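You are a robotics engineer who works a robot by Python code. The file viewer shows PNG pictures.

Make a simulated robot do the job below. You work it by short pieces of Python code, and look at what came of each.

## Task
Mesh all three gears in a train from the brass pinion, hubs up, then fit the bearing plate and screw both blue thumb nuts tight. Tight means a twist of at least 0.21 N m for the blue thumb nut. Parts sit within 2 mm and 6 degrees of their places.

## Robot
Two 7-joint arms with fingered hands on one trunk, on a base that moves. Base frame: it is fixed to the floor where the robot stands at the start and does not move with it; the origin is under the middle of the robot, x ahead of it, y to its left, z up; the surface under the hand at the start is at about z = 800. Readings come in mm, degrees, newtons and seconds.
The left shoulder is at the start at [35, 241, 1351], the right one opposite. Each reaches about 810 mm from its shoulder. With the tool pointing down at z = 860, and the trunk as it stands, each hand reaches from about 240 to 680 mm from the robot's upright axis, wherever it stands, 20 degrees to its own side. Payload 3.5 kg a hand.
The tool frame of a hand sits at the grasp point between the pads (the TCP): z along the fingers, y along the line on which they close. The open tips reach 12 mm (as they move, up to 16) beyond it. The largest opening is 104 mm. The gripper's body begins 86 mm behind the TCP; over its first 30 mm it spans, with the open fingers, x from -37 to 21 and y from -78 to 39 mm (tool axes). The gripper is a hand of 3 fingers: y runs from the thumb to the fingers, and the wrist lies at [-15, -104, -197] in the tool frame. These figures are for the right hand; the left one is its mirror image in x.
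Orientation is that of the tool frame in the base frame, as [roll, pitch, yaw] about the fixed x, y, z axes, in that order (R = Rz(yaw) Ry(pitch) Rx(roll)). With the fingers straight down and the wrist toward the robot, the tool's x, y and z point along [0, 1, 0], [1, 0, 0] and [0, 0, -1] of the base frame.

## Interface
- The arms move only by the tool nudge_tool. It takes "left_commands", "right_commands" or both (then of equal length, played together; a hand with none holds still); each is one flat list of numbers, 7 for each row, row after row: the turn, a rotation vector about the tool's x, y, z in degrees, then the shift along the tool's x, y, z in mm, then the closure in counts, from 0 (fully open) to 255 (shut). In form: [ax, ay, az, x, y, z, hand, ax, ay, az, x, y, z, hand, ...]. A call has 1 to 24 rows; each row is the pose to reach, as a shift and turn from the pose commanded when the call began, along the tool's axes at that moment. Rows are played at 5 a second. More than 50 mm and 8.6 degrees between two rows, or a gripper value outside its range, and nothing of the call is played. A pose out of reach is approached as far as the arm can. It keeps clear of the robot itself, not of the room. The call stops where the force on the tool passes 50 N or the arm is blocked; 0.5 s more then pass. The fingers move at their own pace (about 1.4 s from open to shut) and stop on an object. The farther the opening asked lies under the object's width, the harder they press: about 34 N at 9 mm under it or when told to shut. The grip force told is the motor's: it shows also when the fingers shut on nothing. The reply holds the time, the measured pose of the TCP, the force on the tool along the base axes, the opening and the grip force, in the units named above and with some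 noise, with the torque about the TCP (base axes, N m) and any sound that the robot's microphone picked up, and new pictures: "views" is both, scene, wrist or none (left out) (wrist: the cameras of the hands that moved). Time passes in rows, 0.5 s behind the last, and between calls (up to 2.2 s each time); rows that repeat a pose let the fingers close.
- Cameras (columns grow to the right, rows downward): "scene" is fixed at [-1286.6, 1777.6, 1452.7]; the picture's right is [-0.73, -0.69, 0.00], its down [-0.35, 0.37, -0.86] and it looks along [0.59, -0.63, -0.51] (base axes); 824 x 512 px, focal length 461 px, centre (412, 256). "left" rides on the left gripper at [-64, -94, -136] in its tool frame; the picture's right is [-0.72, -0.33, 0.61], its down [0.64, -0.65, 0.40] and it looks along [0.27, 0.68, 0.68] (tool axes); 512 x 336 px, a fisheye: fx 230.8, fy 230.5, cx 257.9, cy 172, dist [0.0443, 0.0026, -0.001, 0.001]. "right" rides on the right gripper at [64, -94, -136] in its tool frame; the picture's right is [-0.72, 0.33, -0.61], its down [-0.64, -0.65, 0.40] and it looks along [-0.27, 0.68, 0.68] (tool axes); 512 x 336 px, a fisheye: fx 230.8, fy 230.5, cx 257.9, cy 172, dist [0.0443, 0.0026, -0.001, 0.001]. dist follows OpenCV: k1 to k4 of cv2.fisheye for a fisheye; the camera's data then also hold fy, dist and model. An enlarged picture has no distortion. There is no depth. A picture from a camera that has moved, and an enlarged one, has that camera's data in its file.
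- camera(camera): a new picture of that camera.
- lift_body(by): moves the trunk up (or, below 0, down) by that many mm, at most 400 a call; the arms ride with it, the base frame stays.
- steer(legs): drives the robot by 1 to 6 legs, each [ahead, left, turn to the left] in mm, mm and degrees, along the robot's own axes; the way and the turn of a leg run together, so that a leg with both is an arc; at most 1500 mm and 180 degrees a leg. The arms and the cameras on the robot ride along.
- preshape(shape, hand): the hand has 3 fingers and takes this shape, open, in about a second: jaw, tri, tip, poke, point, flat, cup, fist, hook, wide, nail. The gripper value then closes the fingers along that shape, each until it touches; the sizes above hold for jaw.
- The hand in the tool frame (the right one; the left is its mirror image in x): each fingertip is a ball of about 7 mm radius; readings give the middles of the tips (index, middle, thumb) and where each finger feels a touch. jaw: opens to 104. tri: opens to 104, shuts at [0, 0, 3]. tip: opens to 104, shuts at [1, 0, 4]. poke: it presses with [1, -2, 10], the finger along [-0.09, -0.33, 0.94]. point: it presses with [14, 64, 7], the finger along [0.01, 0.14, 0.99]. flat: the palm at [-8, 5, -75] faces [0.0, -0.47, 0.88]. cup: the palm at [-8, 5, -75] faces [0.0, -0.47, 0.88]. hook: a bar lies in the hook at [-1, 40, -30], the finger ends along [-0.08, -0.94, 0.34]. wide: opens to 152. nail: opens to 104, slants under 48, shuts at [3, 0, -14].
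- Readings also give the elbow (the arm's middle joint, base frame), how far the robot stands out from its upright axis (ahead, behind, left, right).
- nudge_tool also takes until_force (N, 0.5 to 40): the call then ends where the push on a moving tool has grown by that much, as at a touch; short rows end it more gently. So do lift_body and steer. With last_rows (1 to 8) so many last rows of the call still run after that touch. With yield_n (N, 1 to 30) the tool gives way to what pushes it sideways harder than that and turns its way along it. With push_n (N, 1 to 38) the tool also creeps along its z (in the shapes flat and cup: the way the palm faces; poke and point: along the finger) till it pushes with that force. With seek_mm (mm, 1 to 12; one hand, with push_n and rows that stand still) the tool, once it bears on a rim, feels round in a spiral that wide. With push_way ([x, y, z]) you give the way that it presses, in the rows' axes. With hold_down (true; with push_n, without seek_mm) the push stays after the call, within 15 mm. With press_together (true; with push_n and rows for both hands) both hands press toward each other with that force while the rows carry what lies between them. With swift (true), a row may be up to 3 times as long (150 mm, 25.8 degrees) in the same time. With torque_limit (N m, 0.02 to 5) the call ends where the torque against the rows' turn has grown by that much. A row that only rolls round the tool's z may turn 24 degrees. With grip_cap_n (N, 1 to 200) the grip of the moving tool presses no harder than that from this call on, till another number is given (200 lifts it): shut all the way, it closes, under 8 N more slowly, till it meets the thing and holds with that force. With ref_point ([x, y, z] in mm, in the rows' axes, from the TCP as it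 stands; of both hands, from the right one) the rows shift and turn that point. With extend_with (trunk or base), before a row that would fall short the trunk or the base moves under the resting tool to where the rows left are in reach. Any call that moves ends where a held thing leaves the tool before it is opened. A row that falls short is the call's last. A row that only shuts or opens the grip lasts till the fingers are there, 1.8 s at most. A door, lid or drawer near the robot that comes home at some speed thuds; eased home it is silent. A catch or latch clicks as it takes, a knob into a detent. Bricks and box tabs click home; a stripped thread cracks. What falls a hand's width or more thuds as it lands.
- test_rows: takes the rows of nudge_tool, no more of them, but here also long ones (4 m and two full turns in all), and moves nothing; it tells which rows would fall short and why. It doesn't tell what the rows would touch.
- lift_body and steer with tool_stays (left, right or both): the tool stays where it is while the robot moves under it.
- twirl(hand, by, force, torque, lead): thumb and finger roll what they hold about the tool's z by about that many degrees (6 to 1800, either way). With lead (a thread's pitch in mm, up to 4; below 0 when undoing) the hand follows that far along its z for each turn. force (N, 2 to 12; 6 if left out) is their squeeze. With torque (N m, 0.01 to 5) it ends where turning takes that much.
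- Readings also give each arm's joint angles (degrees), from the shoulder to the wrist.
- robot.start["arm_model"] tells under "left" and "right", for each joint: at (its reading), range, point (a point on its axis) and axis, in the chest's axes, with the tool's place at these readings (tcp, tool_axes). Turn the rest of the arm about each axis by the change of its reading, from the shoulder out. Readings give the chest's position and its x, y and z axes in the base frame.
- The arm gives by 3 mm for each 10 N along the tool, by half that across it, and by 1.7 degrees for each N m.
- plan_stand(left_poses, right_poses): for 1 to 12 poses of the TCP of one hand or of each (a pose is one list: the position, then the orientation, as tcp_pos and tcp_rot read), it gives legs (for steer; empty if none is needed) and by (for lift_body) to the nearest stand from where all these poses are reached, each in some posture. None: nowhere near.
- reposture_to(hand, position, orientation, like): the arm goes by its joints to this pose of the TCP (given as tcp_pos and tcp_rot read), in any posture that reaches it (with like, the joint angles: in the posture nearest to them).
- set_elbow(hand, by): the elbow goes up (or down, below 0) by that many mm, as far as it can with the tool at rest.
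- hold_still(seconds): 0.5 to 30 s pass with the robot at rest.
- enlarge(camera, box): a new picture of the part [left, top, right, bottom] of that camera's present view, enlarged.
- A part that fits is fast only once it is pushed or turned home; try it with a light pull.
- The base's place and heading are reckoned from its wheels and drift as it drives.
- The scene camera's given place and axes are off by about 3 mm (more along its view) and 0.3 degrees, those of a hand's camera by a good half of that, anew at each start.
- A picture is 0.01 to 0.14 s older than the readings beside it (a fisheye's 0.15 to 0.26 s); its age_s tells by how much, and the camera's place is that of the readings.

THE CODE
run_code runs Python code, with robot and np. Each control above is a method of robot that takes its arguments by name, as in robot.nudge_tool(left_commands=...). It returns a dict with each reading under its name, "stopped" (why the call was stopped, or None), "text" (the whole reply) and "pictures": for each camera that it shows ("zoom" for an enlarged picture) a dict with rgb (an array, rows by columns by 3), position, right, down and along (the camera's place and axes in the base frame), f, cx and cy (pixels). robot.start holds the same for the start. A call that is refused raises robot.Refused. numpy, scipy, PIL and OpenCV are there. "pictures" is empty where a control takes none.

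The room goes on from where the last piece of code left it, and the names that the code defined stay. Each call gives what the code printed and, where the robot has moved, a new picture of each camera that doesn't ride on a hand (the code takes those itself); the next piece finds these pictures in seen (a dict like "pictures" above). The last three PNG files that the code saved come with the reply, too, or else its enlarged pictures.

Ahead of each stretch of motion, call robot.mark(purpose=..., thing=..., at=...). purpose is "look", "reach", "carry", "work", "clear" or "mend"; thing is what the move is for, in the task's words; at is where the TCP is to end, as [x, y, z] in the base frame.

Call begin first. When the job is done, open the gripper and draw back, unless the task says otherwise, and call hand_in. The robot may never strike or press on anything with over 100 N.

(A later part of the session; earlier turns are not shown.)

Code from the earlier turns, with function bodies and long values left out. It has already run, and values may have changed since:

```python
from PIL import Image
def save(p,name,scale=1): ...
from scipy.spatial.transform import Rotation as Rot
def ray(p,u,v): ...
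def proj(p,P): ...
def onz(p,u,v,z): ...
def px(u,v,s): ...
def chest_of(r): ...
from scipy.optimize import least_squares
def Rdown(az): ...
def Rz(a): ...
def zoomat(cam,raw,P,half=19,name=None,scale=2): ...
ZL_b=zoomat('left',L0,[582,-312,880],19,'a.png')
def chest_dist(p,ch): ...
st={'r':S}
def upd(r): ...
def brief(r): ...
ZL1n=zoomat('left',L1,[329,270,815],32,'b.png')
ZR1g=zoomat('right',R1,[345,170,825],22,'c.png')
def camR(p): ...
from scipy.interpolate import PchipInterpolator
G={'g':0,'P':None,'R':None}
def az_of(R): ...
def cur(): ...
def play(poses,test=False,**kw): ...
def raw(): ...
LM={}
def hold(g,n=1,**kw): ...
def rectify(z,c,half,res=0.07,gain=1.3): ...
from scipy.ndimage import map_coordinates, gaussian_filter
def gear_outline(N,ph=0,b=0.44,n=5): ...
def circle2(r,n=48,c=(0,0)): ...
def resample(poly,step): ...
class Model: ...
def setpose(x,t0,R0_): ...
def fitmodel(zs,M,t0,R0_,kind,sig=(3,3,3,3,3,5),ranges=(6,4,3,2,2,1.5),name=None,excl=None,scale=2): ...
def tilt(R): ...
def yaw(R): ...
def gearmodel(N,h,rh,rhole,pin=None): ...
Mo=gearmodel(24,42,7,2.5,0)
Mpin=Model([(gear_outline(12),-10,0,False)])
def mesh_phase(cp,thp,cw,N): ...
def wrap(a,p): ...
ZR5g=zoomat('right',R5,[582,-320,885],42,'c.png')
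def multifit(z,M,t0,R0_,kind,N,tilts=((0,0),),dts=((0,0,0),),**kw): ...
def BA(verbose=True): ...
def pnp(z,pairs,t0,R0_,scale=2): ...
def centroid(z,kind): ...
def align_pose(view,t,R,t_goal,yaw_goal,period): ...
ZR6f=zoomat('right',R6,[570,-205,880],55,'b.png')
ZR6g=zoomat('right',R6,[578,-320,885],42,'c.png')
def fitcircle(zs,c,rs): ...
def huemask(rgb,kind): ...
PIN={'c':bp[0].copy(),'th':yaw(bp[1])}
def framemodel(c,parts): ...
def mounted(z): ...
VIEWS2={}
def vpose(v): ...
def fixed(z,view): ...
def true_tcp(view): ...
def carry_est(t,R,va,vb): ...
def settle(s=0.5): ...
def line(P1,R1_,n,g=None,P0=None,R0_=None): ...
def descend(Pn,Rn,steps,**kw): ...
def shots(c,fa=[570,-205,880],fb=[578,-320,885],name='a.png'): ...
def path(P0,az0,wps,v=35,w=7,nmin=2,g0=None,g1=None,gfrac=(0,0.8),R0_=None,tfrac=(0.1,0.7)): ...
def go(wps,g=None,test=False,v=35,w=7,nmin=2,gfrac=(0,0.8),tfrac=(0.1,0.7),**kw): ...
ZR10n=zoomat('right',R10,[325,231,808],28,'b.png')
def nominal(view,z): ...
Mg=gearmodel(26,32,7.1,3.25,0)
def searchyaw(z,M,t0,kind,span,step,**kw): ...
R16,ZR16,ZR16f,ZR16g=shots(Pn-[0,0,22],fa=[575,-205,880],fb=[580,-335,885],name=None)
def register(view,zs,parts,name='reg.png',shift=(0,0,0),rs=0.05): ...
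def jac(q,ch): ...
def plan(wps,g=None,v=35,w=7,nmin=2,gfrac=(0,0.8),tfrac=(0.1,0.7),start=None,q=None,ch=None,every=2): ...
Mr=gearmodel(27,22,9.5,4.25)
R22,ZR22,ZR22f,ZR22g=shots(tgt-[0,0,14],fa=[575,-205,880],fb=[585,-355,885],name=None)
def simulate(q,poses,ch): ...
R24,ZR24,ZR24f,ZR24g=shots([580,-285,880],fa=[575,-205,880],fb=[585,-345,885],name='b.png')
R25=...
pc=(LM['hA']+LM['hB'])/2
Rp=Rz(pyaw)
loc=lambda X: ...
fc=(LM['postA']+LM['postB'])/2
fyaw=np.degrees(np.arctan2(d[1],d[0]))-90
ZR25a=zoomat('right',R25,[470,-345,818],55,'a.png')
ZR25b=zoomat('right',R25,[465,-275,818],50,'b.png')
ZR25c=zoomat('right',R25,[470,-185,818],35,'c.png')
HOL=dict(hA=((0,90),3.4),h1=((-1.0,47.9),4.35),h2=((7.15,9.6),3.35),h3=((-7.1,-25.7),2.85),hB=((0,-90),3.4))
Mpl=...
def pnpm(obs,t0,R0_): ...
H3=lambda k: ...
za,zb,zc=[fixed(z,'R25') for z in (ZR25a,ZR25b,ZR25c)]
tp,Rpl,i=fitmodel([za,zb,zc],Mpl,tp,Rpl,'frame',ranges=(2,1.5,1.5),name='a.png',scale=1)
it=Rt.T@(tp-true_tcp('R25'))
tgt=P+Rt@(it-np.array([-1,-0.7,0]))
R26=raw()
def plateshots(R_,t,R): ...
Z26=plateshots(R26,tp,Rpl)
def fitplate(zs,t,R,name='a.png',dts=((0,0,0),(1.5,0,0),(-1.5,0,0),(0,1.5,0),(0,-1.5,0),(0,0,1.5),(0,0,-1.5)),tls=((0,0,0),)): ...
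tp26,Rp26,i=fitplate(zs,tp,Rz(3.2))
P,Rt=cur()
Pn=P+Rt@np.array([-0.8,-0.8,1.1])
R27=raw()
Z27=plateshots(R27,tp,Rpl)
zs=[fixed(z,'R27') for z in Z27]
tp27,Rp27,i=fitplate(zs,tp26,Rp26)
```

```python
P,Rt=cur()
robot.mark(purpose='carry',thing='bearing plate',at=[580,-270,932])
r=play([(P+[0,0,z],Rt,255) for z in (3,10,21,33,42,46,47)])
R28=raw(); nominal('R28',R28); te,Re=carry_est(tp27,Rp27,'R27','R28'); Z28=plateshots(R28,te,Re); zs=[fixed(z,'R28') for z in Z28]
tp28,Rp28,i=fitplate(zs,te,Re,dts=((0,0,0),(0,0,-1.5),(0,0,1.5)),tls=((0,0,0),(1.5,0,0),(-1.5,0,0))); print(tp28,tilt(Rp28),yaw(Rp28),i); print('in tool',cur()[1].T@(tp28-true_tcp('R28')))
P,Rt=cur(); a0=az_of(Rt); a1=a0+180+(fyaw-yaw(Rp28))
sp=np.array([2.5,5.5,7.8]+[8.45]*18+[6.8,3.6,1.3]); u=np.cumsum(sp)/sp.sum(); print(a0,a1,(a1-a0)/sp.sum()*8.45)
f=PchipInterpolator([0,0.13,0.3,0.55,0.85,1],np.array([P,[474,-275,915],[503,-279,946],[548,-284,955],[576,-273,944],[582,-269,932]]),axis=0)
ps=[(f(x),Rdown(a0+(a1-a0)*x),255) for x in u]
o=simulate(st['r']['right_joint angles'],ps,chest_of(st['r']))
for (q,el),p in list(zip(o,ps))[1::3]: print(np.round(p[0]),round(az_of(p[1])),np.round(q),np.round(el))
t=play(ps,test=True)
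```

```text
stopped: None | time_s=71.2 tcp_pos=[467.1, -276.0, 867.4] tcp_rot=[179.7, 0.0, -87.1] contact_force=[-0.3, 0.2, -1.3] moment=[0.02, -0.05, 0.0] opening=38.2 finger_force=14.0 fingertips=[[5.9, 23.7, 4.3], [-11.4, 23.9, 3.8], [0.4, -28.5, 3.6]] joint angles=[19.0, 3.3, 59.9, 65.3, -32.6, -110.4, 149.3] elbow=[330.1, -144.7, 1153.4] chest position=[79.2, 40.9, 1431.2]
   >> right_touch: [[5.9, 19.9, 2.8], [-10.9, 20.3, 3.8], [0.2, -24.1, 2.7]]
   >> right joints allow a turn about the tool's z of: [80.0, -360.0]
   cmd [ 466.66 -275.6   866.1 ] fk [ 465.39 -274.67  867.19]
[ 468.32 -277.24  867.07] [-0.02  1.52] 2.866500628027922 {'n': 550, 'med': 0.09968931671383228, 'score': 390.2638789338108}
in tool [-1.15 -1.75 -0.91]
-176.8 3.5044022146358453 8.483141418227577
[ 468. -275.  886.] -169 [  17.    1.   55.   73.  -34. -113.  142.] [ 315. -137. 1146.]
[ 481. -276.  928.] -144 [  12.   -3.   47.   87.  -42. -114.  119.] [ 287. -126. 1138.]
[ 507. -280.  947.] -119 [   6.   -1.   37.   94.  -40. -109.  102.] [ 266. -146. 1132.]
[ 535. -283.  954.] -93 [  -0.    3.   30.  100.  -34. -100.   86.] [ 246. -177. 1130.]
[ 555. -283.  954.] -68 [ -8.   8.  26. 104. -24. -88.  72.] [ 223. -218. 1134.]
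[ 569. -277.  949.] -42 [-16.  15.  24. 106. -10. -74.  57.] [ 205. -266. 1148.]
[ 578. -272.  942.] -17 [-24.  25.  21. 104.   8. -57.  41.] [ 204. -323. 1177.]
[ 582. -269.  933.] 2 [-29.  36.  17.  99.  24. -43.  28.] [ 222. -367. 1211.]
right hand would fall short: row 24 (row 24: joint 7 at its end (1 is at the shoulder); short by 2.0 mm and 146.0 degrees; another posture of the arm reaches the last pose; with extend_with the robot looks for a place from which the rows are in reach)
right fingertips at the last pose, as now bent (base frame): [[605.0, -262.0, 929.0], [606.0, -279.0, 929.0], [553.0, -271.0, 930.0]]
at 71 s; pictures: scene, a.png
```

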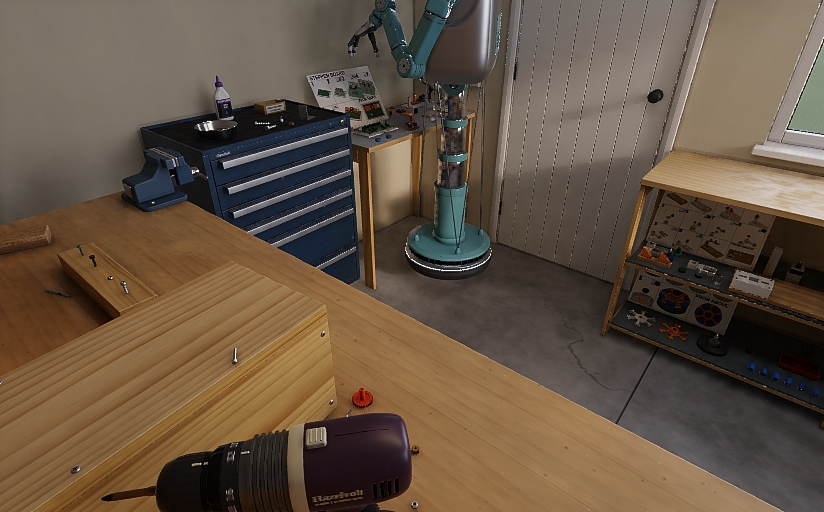

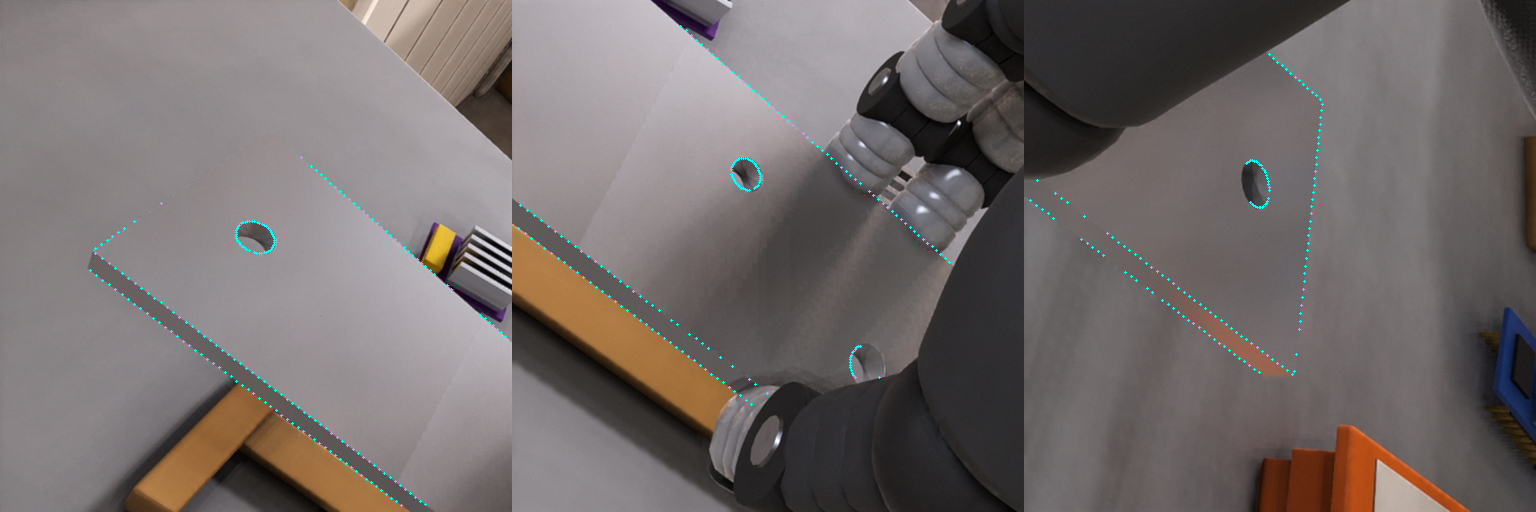

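```python
a1=a0+179.0
best=None
for keyp in ([P,[474,-275,915],[503,-279,946],[548,-284,955],[576,-273,946],[582,-269,936]],
             [P,[474,-272,915],[490,-265,946],[520,-250,955],[570,-255,946],[582,-269,936]],
             [P,[480,-280,915],[510,-300,946],[550,-320,955],[580,-290,946],[582,-269,936]],
             [P,[484,-270,915],[530,-260,946],[590,-250,955],[600,-262,946],[582,-269,936]]):
    f=PchipInterpolator([0,0.13,0.3,0.55,0.85,1],np.array(keyp),axis=0)
    ps=[(f(x),Rdown(a0+(a1-a0)*x),255) for x in u]; o=simulate(st['r']['right_joint angles'],ps,chest_of(st['r']))
    print(np.round(o[-1][0]),np.round(o[-1][1]),min(chest_dist(el,chest_of(st['r'])) for q,el in o))
f=PchipInterpolator([0,0.13,0.3,0.55,0.85,1],np.array([P,[474,-275,915],[503,-279,946],[548,-284,955],[576,-273,946],[582,-269,936]]),axis=0)
ps=[(f(x),Rdown(a0+(a1-a0)*x),255) for x in u]
t=play(ps,test=True)
if 'every row is in reach' in t['text']:
    robot.mark(purpose='carry',thing='bearing plate',at=[582,-269,936])
    r=play(ps)
    R29=raw(); save(R29,'a.png',2)
```

```text
[-29.  36.  18. 100.  24. -44.  27.] [ 221. -367. 1211.] 74.66430422080583
[-30.  37.  17. 100.  24. -44.  29.] [ 223. -370. 1214.] 62.19723068805297
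[-29.  36.  18. 100.  24. -44.  27.] [ 221. -367. 1211.] 86.75670818145076
[-29.  35.  18. 100.  25. -44.  26.] [ 219. -364. 1208.] 83.00448315682542
every row is in reach
right fingertips at the last pose, as now bent (base frame): [[605.0, -262.0, 933.0], [606.0, -279.0, 933.0], [553.0, -270.0, 934.0]]
stopped: None | time_s=76.3 tcp_pos=[582.6, -268.8, 937.0] tcp_rot=[-180.0, 0.0, 91.9] contact_force=[0.0, 0.3, -1.7] moment=[-0.01, 0.01, 0.0] opening=38.0 finger_force=13.8 fingertips=[[5.9, 23.6, 2.6], [-11.4, 23.9, 3.8], [0.3, -30.0, 2.9]] joint angles=[-31.6, 41.3, 14.0, 100.0, 22.8, -41.6, 35.5] elbow=[234.0, -381.9, 1228.1] chest position=[79.3, 41.0, 1431.5]
   >> right_touch: [[6.0, 19.2, 3.4], [-11.2, 18.8, 3.9], [-0.1, -24.6, 2.7]]
   >> right joints allow a turn about the tool's z of: [200.0, -30.0]
   cmd [ 582. -269.  936.] fk [ 581.14 -269.26  936.32]
at 76 s; pictures: scene, a.png
```

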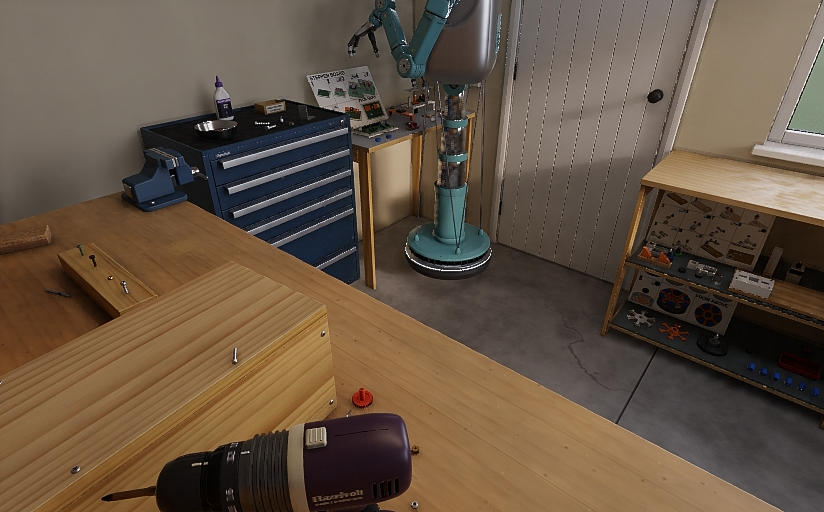

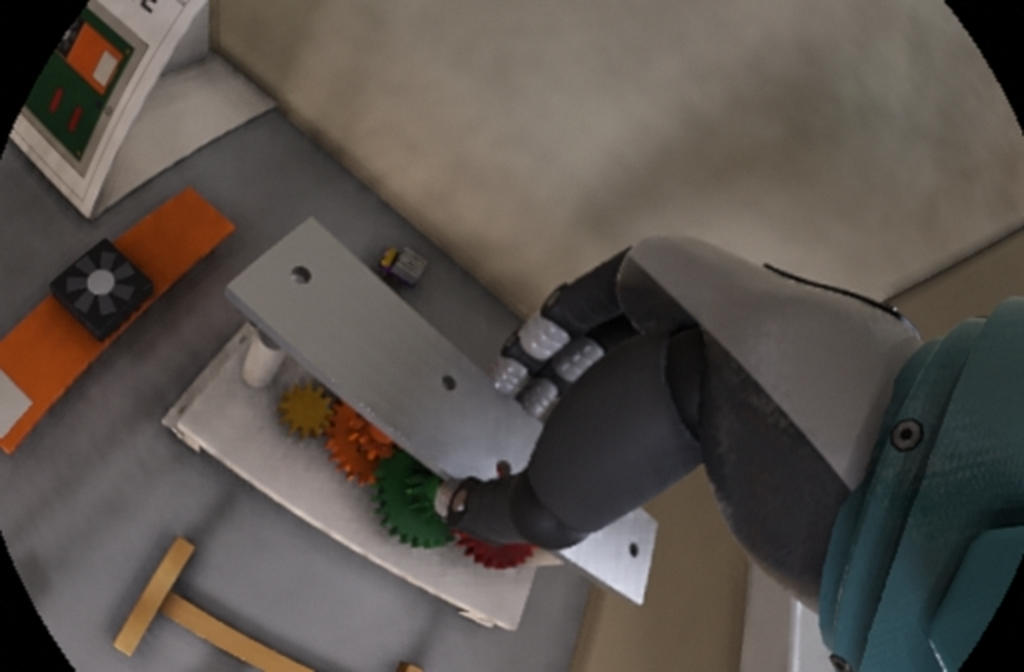

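```python
robot.mark(purpose='carry',thing='bearing plate',at=[582,-269,936])
r=upd(robot.set_elbow(hand='right',by=-55)); brief(r); G['P']=None
def frameshots(R_):
    return [zoomat('right',R_,c,h) for c,h in [([555,-190,850],55),([555,-265,855],55),([560,-345,850],48)]]
R30=raw(); F30=frameshots(R30); nominal('R30',R30)
te,Re=carry_est(tp28,Rp28,'R28','R30'); Z30=plateshots(R30,te,Re)
Image.fromarray(np.concatenate([z['rgb'] for z in F30],1)).save('a.png')
Image.fromarray(np.concatenate([z['rgb'] for z in Z30],1)).save('b.png')
register('R24',[ZR24f,ZR24g],['pin','postA','postB','studA','studB','s2','s3'],name='c.png')
Rf=Rz(fyaw)
for v,z_,a in [('R6',ZR6f,(457,86)),('R6',ZR6g,(661,356)),('R6',ZR6f,(0,500)),('R6',ZR6f,(850,423)),('R6',ZR6f,(0,665)),('R6',ZR6f,(0,710)),('R6',ZR6g,(0,822)),('R6',ZR6g,(525,1020))]: print(Rf.T@(onz(fixed(z_,v),*px(*a,2),850.5)-fc))
```

```text
stopped: None | time_s=77.3 tcp_pos=[582.2, -268.7, 936.8] tcp_rot=[-179.9, -0.1, 91.8] contact_force=[0.1, 0.4, -1.2] moment=[-0.02, 0.05, 0.01] opening=38.0 finger_force=13.5 fingertips=[[5.9, 23.6, 2.6], [-11.4, 23.9, 3.8], [0.3, -30.0, 2.9]] joint angles=[-24.3, 24.6, 26.5, 100.0, 25.4, -49.5, 11.1] elbow=[201.6, -322.1, 1177.4] chest position=[79.2, 41.3, 1431.5]
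   >> right_touch: [[5.6, 18.8, 3.1], [-11.3, 18.8, 4.3], [0.7, -24.8, 2.8]]
view R24 shift [-1.48 -0.42 -1.43] rot [ 0.04 -0.17 -0.12] {'n': 458, 'med': 0.24641104175338235, 'score': 359.5869302898425}
[ 42.99 105.18 -43.93]
[ 43.38 -99.95 -43.93]
[-31.55 105.01 -43.93]
[ 43.56  33.24 -43.93]
[-43.69  93.56 -43.93]
[-46.86  90.57 -43.93]
[-43.82 -30.45 -43.93]
[ -31.69 -100.46  -43.93]
at 77 s; pictures: scene, a.png, b.png
```

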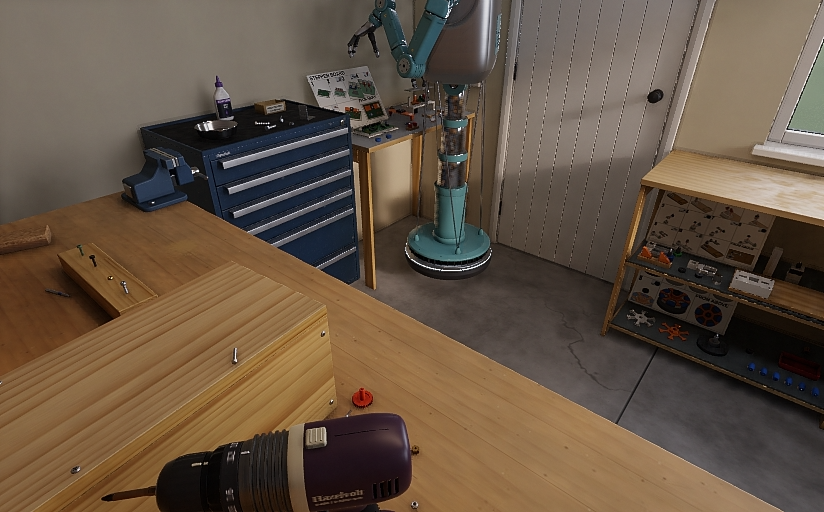

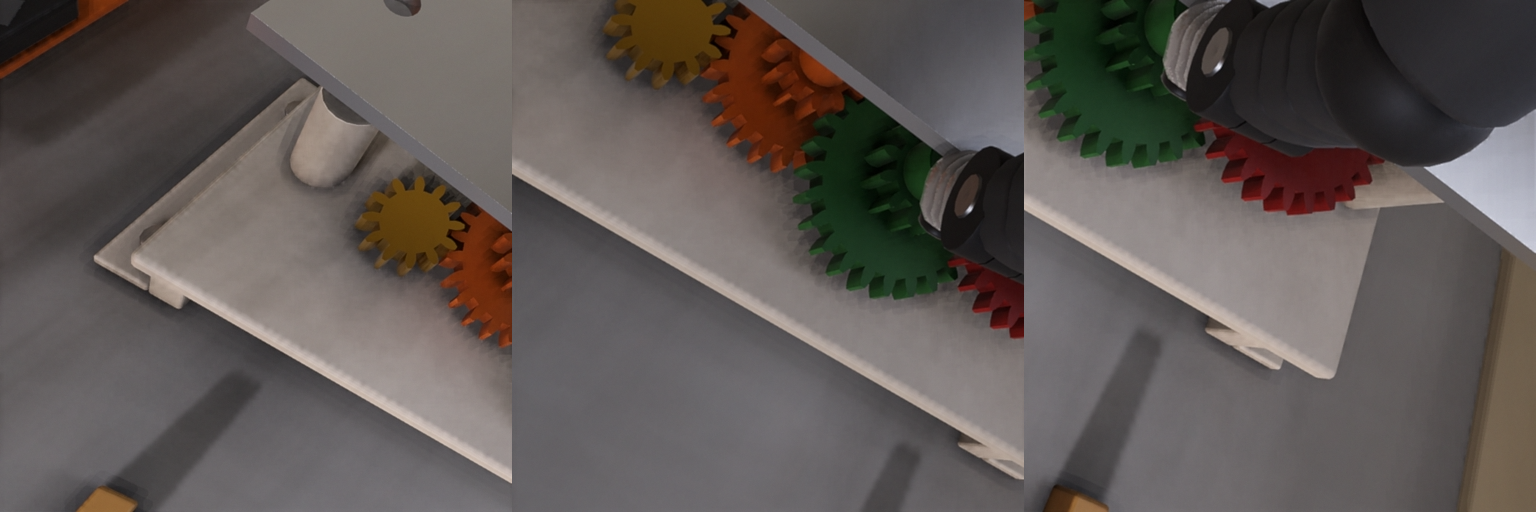

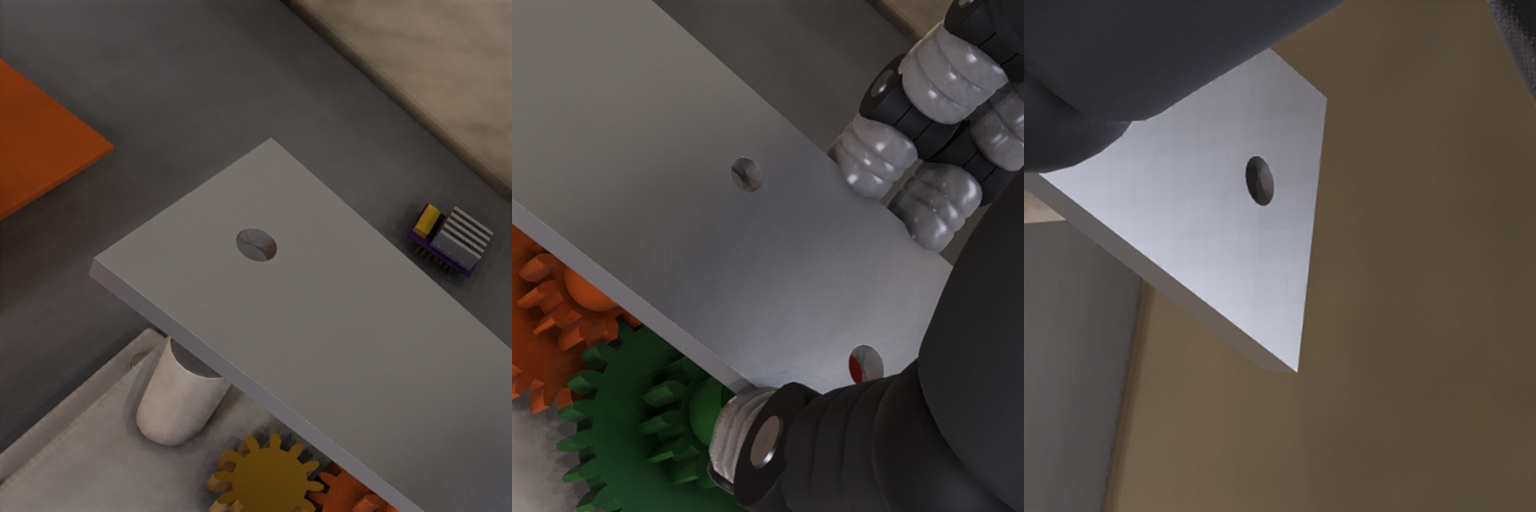

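```python
ref=[fixed(z,'R24') for z in (ZR24,ZR24f,ZR24g)]
GP={}
for k,M_,t0,y0,kind in [('o',Mo,LM['c1'],80.7,'orange'),('g',Mg,LM['c2'],-21.8,'green'),('r',Mr,LM['c3'],8,'red')]:
    c=[fitmodel(ref,M_,t0,Rz(y0+a),kind,sig=(.7,.7,.7,.3,.3,3)) for a in (-2,0,2)]; b=max(c,key=lambda b:b[2]['score']); GP[k]=b[:2]; print(k,b[0]-t0,tilt(b[1]),yaw(b[1]),b[2])
class Pts:
    def __init__(s,P,T): s.P=np.array(P); s.T=np.array(T)
    def visible(s,c): return np.ones(len(s.P),bool)
def seg(a,b,step=1.0):
    a=np.array(a,float); b=np.array(b,float); n=int(np.linalg.norm(b-a)/step); return a+(b-a)*np.linspace(0,1,n)[:,None], np.tile((b-a)/np.linalg.norm(b-a),(n,1))
W=lambda x,y,z:np.r_[(fc+Rf@np.array([x,y,0]))[:2],z]
refs=ref+[fixed(z,v) for z,v in [(ZR22f,'R22'),(ZR16f,'R16'),(ZR16g,'R16'),(ZR22g,'R22'),(ZR6f,'R6'),(ZR6g,'R6')]]
EDG={'near':(W(-44,95,844.8),W(-44,-80,844.8)),'left':(W(-40,105.1,850.5),W(-8,105.1,850.5)),'right':(W(-40,-100.3,850.5),W(-5,-100.3,850.5))}
for k,(a,b_) in EDG.items():
    out=[]
    for z_ in refs:
        try:
            t,R,i=fitmodel([z_],Pts(*seg(a-a,b_-a)),a,np.eye(3),'frame',sig=(3,3,.001,.001,.001,.001),ranges=(4,3,2))
            if i['n']>12: out.append((i['n'],(Rf.T@(t-a))[:2].round(2).tolist()))
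        except Exception as e: pass
    print(k,out)
```

```text
o [ 0.18 -0.24 -0.64] [ 0.54 -0.17] 80.56060357554243 {'n': 1024, 'med': 0.24513518669929352, 'score': 789.4759263826813}
g [ 0.6  -0.21 -0.97] [-0.06 -0.73] -21.490355467318853 {'n': 834, 'med': 0.231537401620139, 'score': 593.2699906012449}
r [ 0.52 -0.37 -1.2 ] [ 0.04 -0.49] 7.6523436216340635 {'n': 1223, 'med': 0.24378135338487564, 'score': 992.9668246444242}
near [(91, [-0.22, 0.0]), (74, [-0.26, 0.0]), (20, [-0.24, 0.0]), (58, [-0.21, 0.0]), (42, [0.08, -0.0]), (17, [0.18, -0.0]), (59, [0.39, -0.0]), (33, [0.36, -0.0])]
left [(31, [0.0, 0.34]), (24, [0.0, 0.25]), (16, [0.0, 0.26]), (20, [-0.0, 0.12])]
right [(25, [-0.0, -0.04]), (35, [-0.0, -0.16]), (26, [0.0, 0.2]), (32, [-0.0, -0.02]), (26, [0.0, 0.51])]
at 77 s; pictures: none, as the robot has not moved
```

```python
EDG={'near':(W(-44.1,95,844.8),W(-44.1,-70,844.8)),'left':(W(-40,105.35,850.5),W(-8,105.35,850.5)),'right':(W(-40,-100.3,850.5),W(-8,-100.3,850.5))}
def register2(view,zs,name='c.png'):
    c,Rc=mounted(zs[0]); VIEWS2[view]=dict(pose=(c,Rc)); Ps=[];Ts=[]
    for a,b_ in EDG.values():
        p,t_=seg(a,b_); Ps.append(p); Ts.append(t_)
    for k,M_ in (('o',Mo),('g',Mg),('r',Mr)):
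        t,R=GP[k]; v=M_.visible(R.T@(c-t))&(M_.P[:,2]<8.5); p=M_.P[v]@R.T+t; t_=M_.T[v]@R.T
        l=(p-t)@Rf; m=(l[:,0]<-14)&(np.abs(l[:,1])<19); Ps.append(p[m]); Ts.append(t_[m])
    p=Mpin.P@Rz(PIN['th']).T+PIN['c']; l=(p-PIN['c'])@Rf; m=(l[:,0]<4)&(l[:,1]>-7); Ps.append(p[m]); Ts.append((Mpin.T@Rz(PIN['th']).T)[m])
    M=Pts(np.concatenate(Ps)-c,np.concatenate(Ts)); zf=[fixed(z,view) for z in zs]
    cands=[fitmodel(zf,M,c+np.array(d),np.eye(3),'any',sig=(3,3,3,.02,.02,.02),ranges=(6,4,3,2)) for d in [(0,0,0),(1.5,0,0),(-1.5,0,0),(0,1.5,0),(0,-1.5,0),(1.5,1.5,1.5),(1.5,-1.5,0),(0,0,1.5),(0,0,-1.5)]]
    b=max(cands,key=lambda b:b[2]['score'])
    b=fitmodel(zf,M,b[0],b[1],'any',sig=(5,5,5,.05,.05,.05),ranges=(3,2,1.5,1.5),name=name,scale=1)
    t,R=b[0],b[1]; c2=R.T@(c-t)+c; VIEWS2[view]['pose']=(c2,R.T@Rc)
    print('view',view,'shift',c2-c,'rot',np.degrees(Rot.from_matrix(R.T).as_rotvec()),b[2])
def platereport(t,R):
    print('plate',t,'tilt',tilt(R),'yaw',yaw(R),'goal',fc,fyaw-180)
    for h,s in (('hB','studA'),('h3','s1'),('h2','s2'),('h1','s3'),('hA','studB')): print('  ',s,t+R@np.array([*HOL[h][0],-6])-LM[s])
register2('R30',F30)
te,Re=carry_est(tp28,Rp28,'R28','R30')
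tp30,Rp30,i=fitplate([fixed(z,'R30') for z in Z30],te,Re,dts=((0,0,0),(0,0,-1.5),(0,0,1.5)),tls=((0,0,0),(1.2,0,0),(-1.2,0,0))); print(i); platereport(tp30,Rp30)
```

```text
view R30 shift [-0.32  0.55 -0.79] rot [-0.16 -0.19 -0.23] {'n': 1332, 'med': 0.23980713135888726, 'score': 881.9001710105091}
{'n': 558, 'med': 0.21898608032162117, 'score': 424.60475621711385}
plate [ 576.39 -268.46  935.62] tilt [-0.17 -1.59] yaw -178.62311062922137 goal [ 579.88 -270.    894.43] -176.8290971573362
   studA [-0.71  1.78 19.59]
   s1 [-2.46  1.42 30.9 ]
   s2 [-3.64  1.83 29.82]
   s3 [-4.88  1.46 28.73]
   studB [-6.29  1.61 14.66]
at 77 s; pictures: c.png, a.png
```

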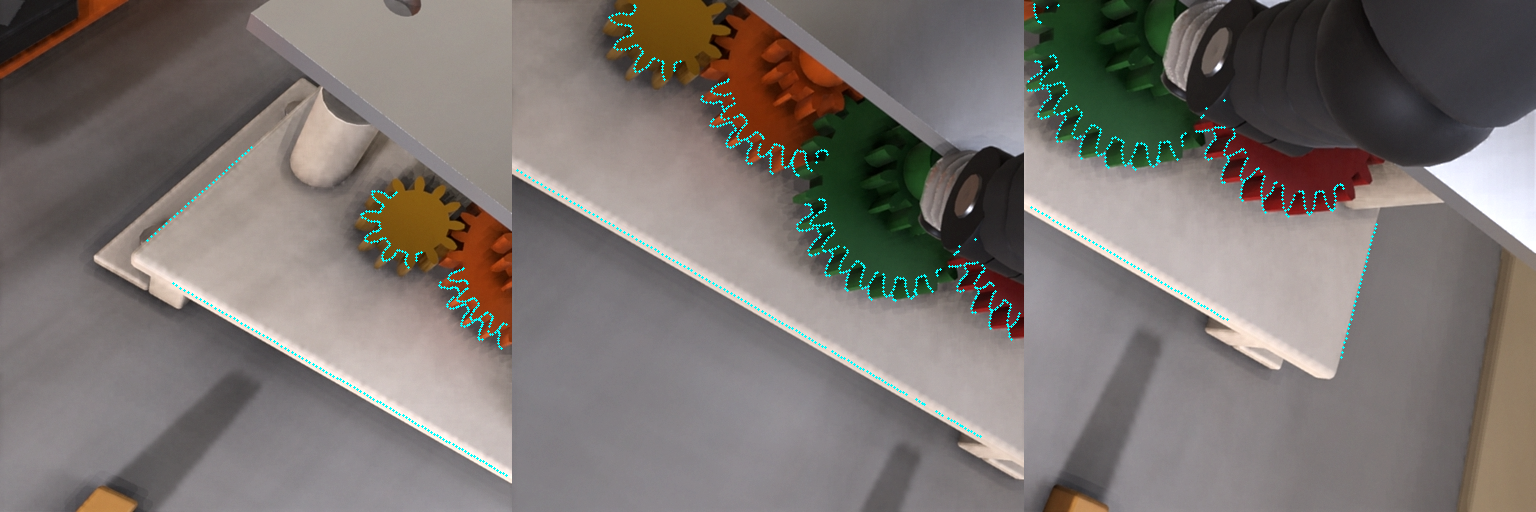

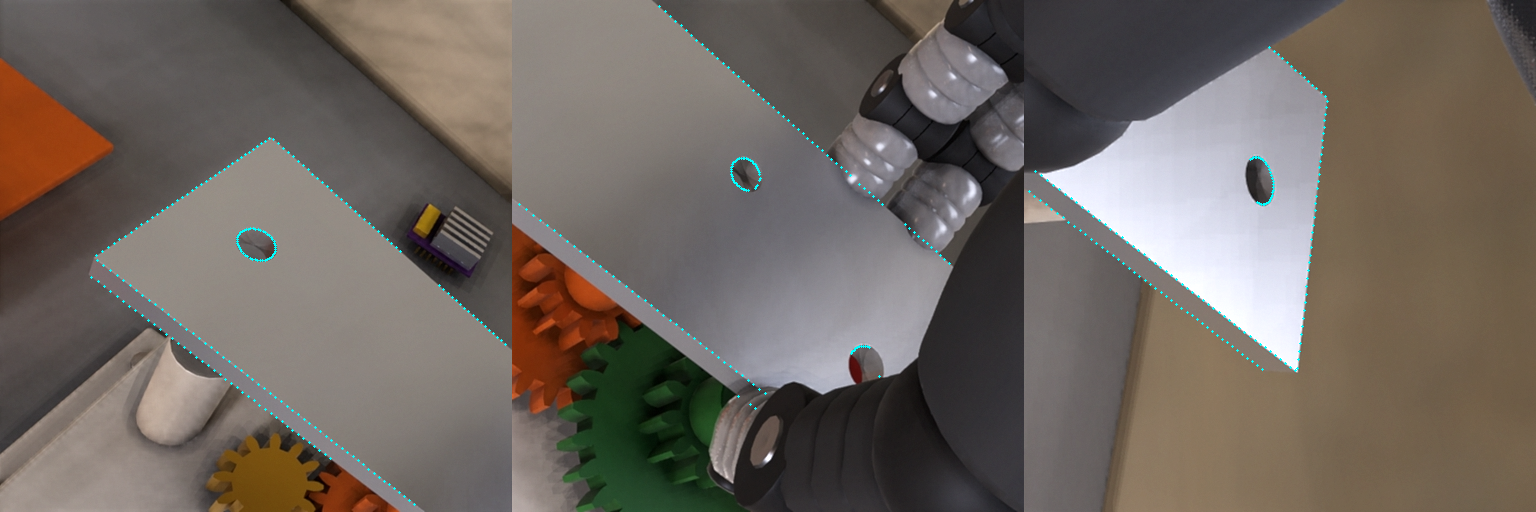

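```python
Pn,Rn=align_pose('R30',tp30,Rp30,np.r_[fc[:2],922.6],fyaw-180,360)
robot.mark(purpose='carry',thing='bearing plate',at=Pn.round(1).tolist())
ps=line(Pn,Rn,4); r=play(ps+ps[-1:])
R31=raw(); F31=frameshots(R31); register2('R31',F31)
te,Re=carry_est(tp30,Rp30,'R30','R31'); Z31=plateshots(R31,te,Re)
tp31,Rp31,i=fitplate([fixed(z,'R31') for z in Z31],te,Re,dts=((0,0,0),(0,0,-1),(0,0,1)),tls=((0,0,0),(.7,0,0),(-.7,0,0))); print(i); platereport(tp31,Rp31)
```

```text
turn [-1.59  0.15  1.79] shift [  3.49  -1.55 -13.02] true-cmd [-3.74  1.57 -2.2 ]
stopped: None | time_s=78.6 tcp_pos=[584.6, -270.8, 922.9] tcp_rot=[-180.0, 1.3, 93.6] contact_force=[0.1, -0.2, -0.8] moment=[-0.03, -0.02, 0.0] opening=38.0 finger_force=13.6 fingertips=[[5.9, 23.6, 2.6], [-11.4, 23.9, 3.8], [0.3, -30.0, 2.9]] joint angles=[-23.3, 25.3, 24.6, 96.9, 24.9, -47.3, 9.5] elbow=[207.5, -326.5, 1178.4] chest position=[79.3, 41.0, 1431.5]
   >> right_touch: [[5.4, 18.6, 3.3], [-10.7, 19.3, 3.9], [0.2, -24.9, 3.2]]
   >> right joints allow a turn about the tool's z of: [200.0, -170.0]
   cmd [ 585.27 -270.36  923.74] fk [ 584.04 -269.86  923.57]
view R31 shift [-1.88  0.31 -1.44] rot [-0.33 -0.21 -0.28] {'n': 1290, 'med': 0.24371637689828277, 'score': 857.3178844355757}
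{'n': 560, 'med': 0.21838959182463158, 'score': 422.60108401948605}
plate [ 579.43 -269.76  922.99] tilt [-0.13 -0.08] yaw -176.8831385931183 goal [ 579.88 -270.    894.43] -176.8290971573362
   studA [-0.41  0.25  4.58]
   s1 [-0.22  0.15 17.57]
   s2 [-0.31  0.16 17.45]
   s3 [-0.4   0.07 17.36]
   studB [-0.54  0.22  4.41]
at 79 s; pictures: scene, c.png, a.png
```

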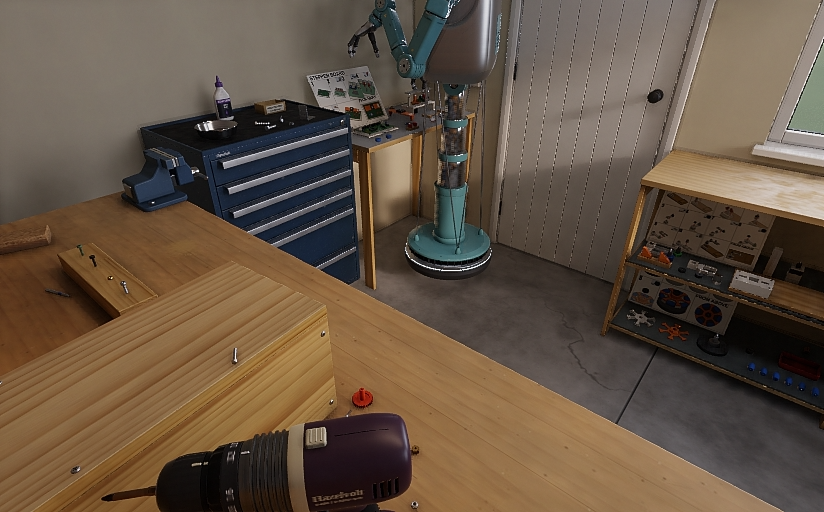

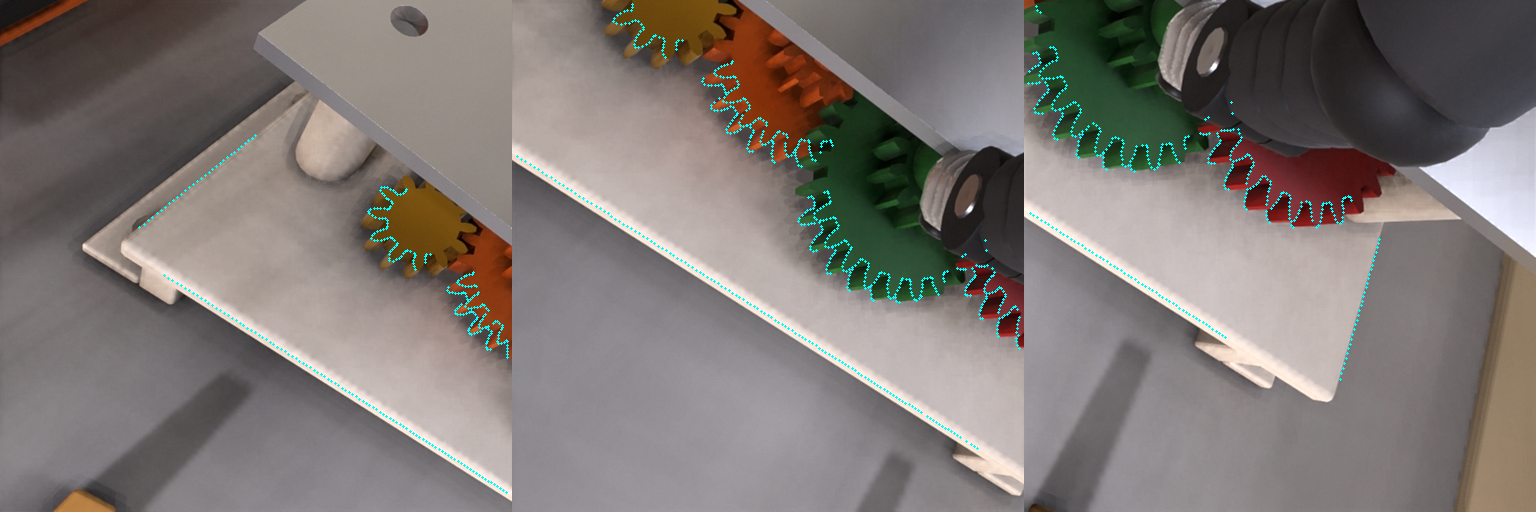

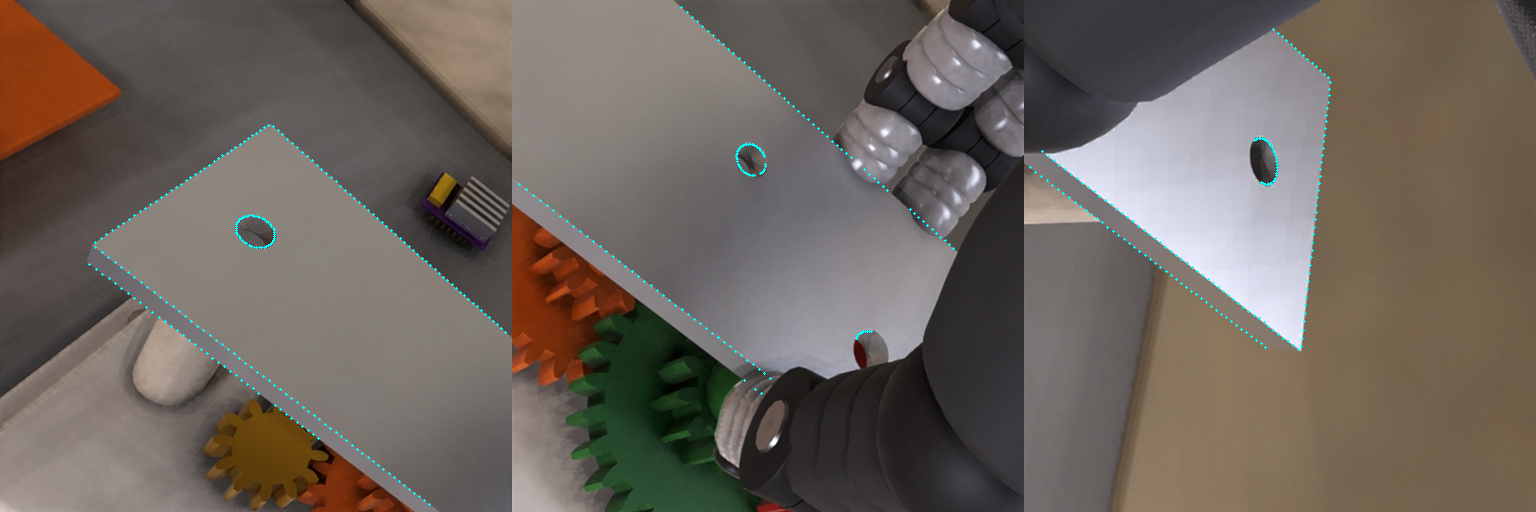

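```python
Pn,Rn=align_pose('R31',tp31,Rp31,np.r_[fc[:2],tp31[2]],fyaw-180,360)
steps=[1.5,1.5,1.2,1,1,1,1.2,1.5,1.8,1.8,1.5,1.2,1,1,1,1,1,0.8,0.6,0.5,0.4]; print(sum(steps))
robot.mark(purpose='carry',thing='bearing plate',at=(Pn-[0,0,sum(steps)]).round(1).tolist())
r=descend(Pn,Rn,steps,until_force=4)
R32=raw(); F32=frameshots(R32); register2('R32',F32)
te,Re=carry_est(tp31,Rp31,'R31','R32'); Z32=plateshots(R32,te,Re)
tp32,Rp32,i=fitplate([fixed(z,'R32') for z in Z32],te,Re,dts=((0,0,0),(0,0,-1),(0,0,1)),tls=((0,0,0),(1,0,0),(-1,0,0))); print(i); platereport(tp32,Rp32)
```

```text
turn [-0.08  0.13  0.05] shift [ 0.46 -0.24  0.  ] true-cmd [-4.35  1.77 -1.9 ]
23.5
stopped: None | time_s=83.1 tcp_pos=[586.3, -270.4, 901.3] tcp_rot=[-179.6, 1.5, 93.7] contact_force=[-1.0, -0.8, 1.6] moment=[0.04, -0.01, 0.01] opening=38.1 finger_force=14.1 fingertips=[[5.9, 23.6, 2.6], [-11.4, 23.9, 3.8], [0.3, -30.0, 2.9]] joint angles=[-21.3, 24.8, 22.9, 91.6, 24.2, -43.9, 8.3] elbow=[215.9, -318.7, 1170.1] chest position=[78.9, 41.1, 1431.5]
   >> right_touch: [[6.0, 19.0, 3.1], [-11.2, 19.3, 3.6], [0.1, -24.9, 3.0]]
   >> right joints allow a turn about the tool's z of: [170.0, -120.0]
   cmd [ 585.72 -270.6   900.23] fk [ 585.21 -270.95  900.87]
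view R32 shift [-7.69 -1.76 -4.33] rot [ 0.09 -2.66 -0.15] {'n': 904, 'med': 0.2394073523968575, 'score': 615.8064488971215}
{'n': 536, 'med': 0.23076524109789076, 'score': 400.13166958818147}
plate [ 579.61 -270.8   900.71] tilt [-2.41 -0.2 ] yaw -176.86693032028805 goal [ 579.88 -270.    894.43] -176.8290971573362
   studA [ -0.02  -0.78 -17.71]
   s1 [ 0.19 -0.87 -4.42]
   s2 [ 0.12 -0.87 -5.11]
   s3 [ 0.03 -0.96 -4.87]
   studB [ -0.09  -0.8  -17.87]
at 83 s; pictures: scene, c.png, a.png
```

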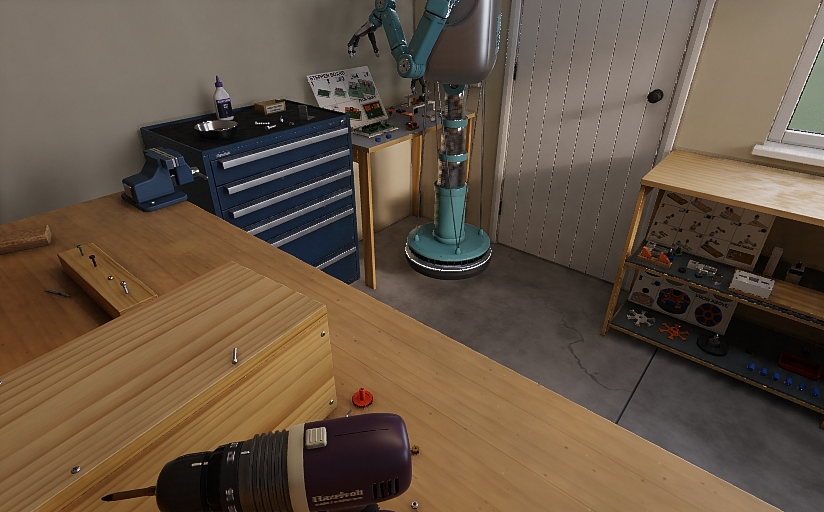

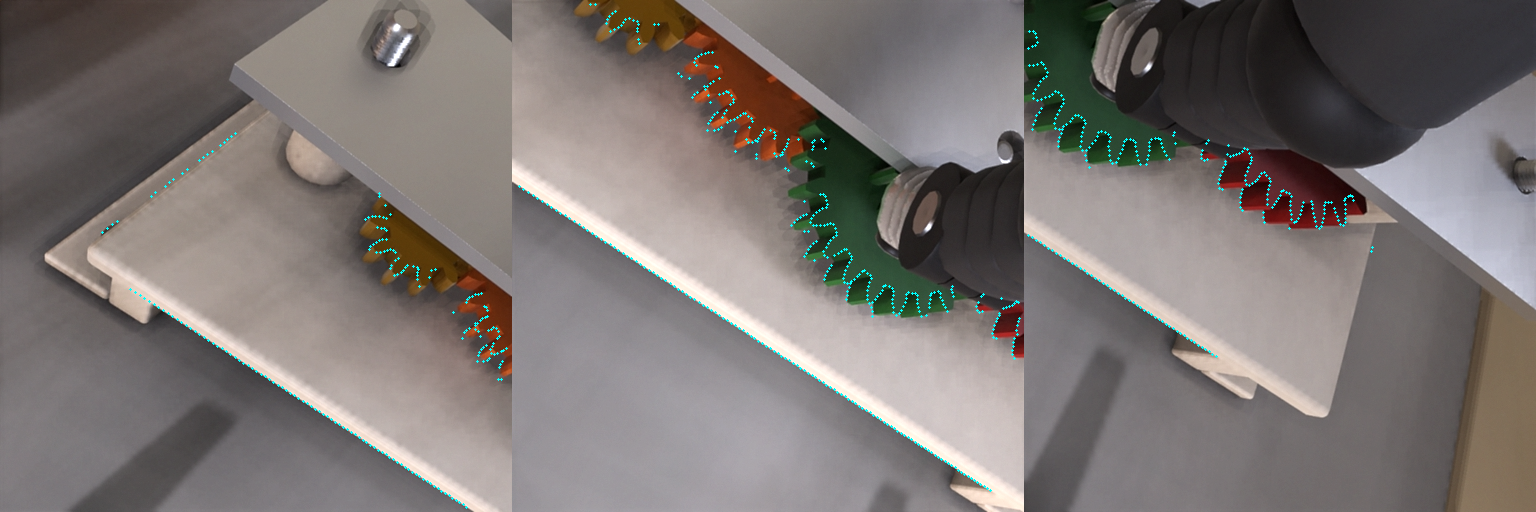

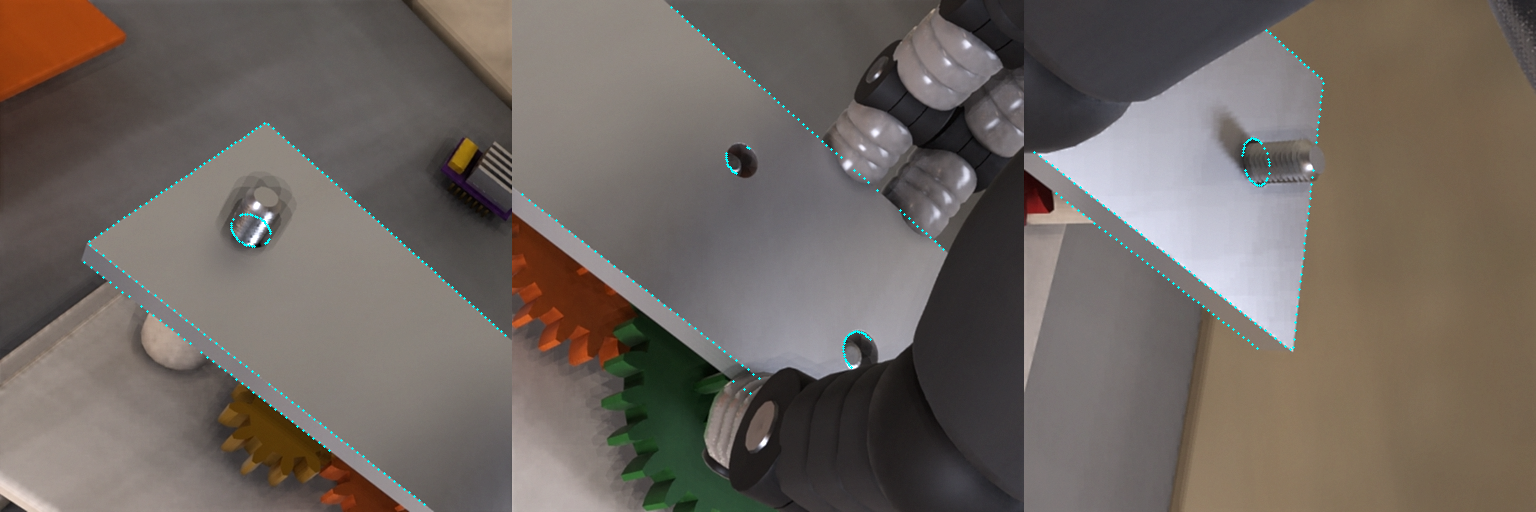

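```python
def above(z,uv,t,R,h):
    o,d=ray(z,*uv); ol=R.T@(o-t); dl=R.T@d; c=np.array(HOL[h][0]); s=((c-ol[:2])@dl[:2])/(dl[:2]@dl[:2]); return ol+dl*s-np.r_[c,0]
print(above(fixed(Z32[0],'R32'),(265,197),tp32,Rp32,'hB'),above(fixed(Z32[2],'R32'),(293,160),tp32,Rp32,'hA'))
# thread pitch from an earlier close picture
for z_,v in [(ZR6g,'R6'),(ZR5g,'R5'),(ZL_b,'L0'),(Z32[2],'R32')]:
    zf=fixed(z_,v); dirc=zf['position']-LM['studB']; dirc[2]=0; dirc/=np.linalg.norm(dirc); out=[]
    hs=np.arange(901.5,910.5,0.04)
    for a in (-50,-25,0,25,50):
        Pp=np.c_[np.tile(LM['studB'][:2]+3*(Rz(a)@dirc)[:2],(len(hs),1)),hs]; uv=proj(zf,Pp)
        s=map_coordinates(z_['rgb'].mean(2),[uv[:,1],uv[:,0]],order=3); s=(s-gaussian_filter(s,20))*np.hanning(len(s)); F=np.abs(np.fft.rfft(s,4096)); fr=np.fft.rfftfreq(4096,0.04); m=(fr>0.45)&(fr<2); out.append(round(1/fr[m][F[m].argmax()],2))
    print(v,out)
def nutmodel(Rc=13.0,h0=3,h1=15,rh=3.1):
    t=np.arange(12)*np.pi/6; return Model([(np.stack([Rc*np.cos(t),Rc*np.sin(t)],1),h0,h1,True)],[(circle2(rh),h1)],step=0.6)
zs=[fixed(ZR10n,'R10'),fixed(ZL1n,'L1'),fixed(ZR1g,'R1')]
zn=fixed(ZR10n,'R10'); c=onz(zn,*px(526,455,2),814.0); print(c)
for a in [(488,239),(606,281),(698,364),(750,473),(742,581),(674,657),(568,682),(443,642),(337,551),(287,432),(297,326),(375,254)]: print(np.round(np.linalg.norm(onz(zn,*px(*a,2),814)-c),2),end=' ')
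top=onz(zn,*px(568,682,2),814); print([(h,((proj(zn,top-[0,0,h])+.5)*2).round().tolist()) for h in (10,11,12,13)],'seen (490,757)')
```

```text
[ 0.21 -0.75 11.01] [ 0.34  0.2  11.44]
R6 [np.float64(1.01), np.float64(0.99), np.float64(0.99), np.float64(2.02), np.float64(1.21)]
R5 [np.float64(1.01), np.float64(1.01), np.float64(0.99), np.float64(0.99), np.float64(1.01)]
L0 [np.float64(1.0), np.float64(1.02), np.float64(1.01), np.float64(1.02), np.float64(1.97)]
R32 [np.float64(2.21), np.float64(1.01), np.float64(1.01), np.float64(0.98), np.float64(0.5)]
[322.48 231.78 814.  ]
14.5 14.49 14.44 14.52 14.56 14.55 14.63 14.31 14.28 14.19 14.51 14.47 [(10, [497.0, 753.0]), (11, [490.0, 760.0]), (12, [483.0, 767.0]), (13, [476.0, 773.0])] seen (490,757)
at 83 s; pictures: none, as the robot has not moved
```

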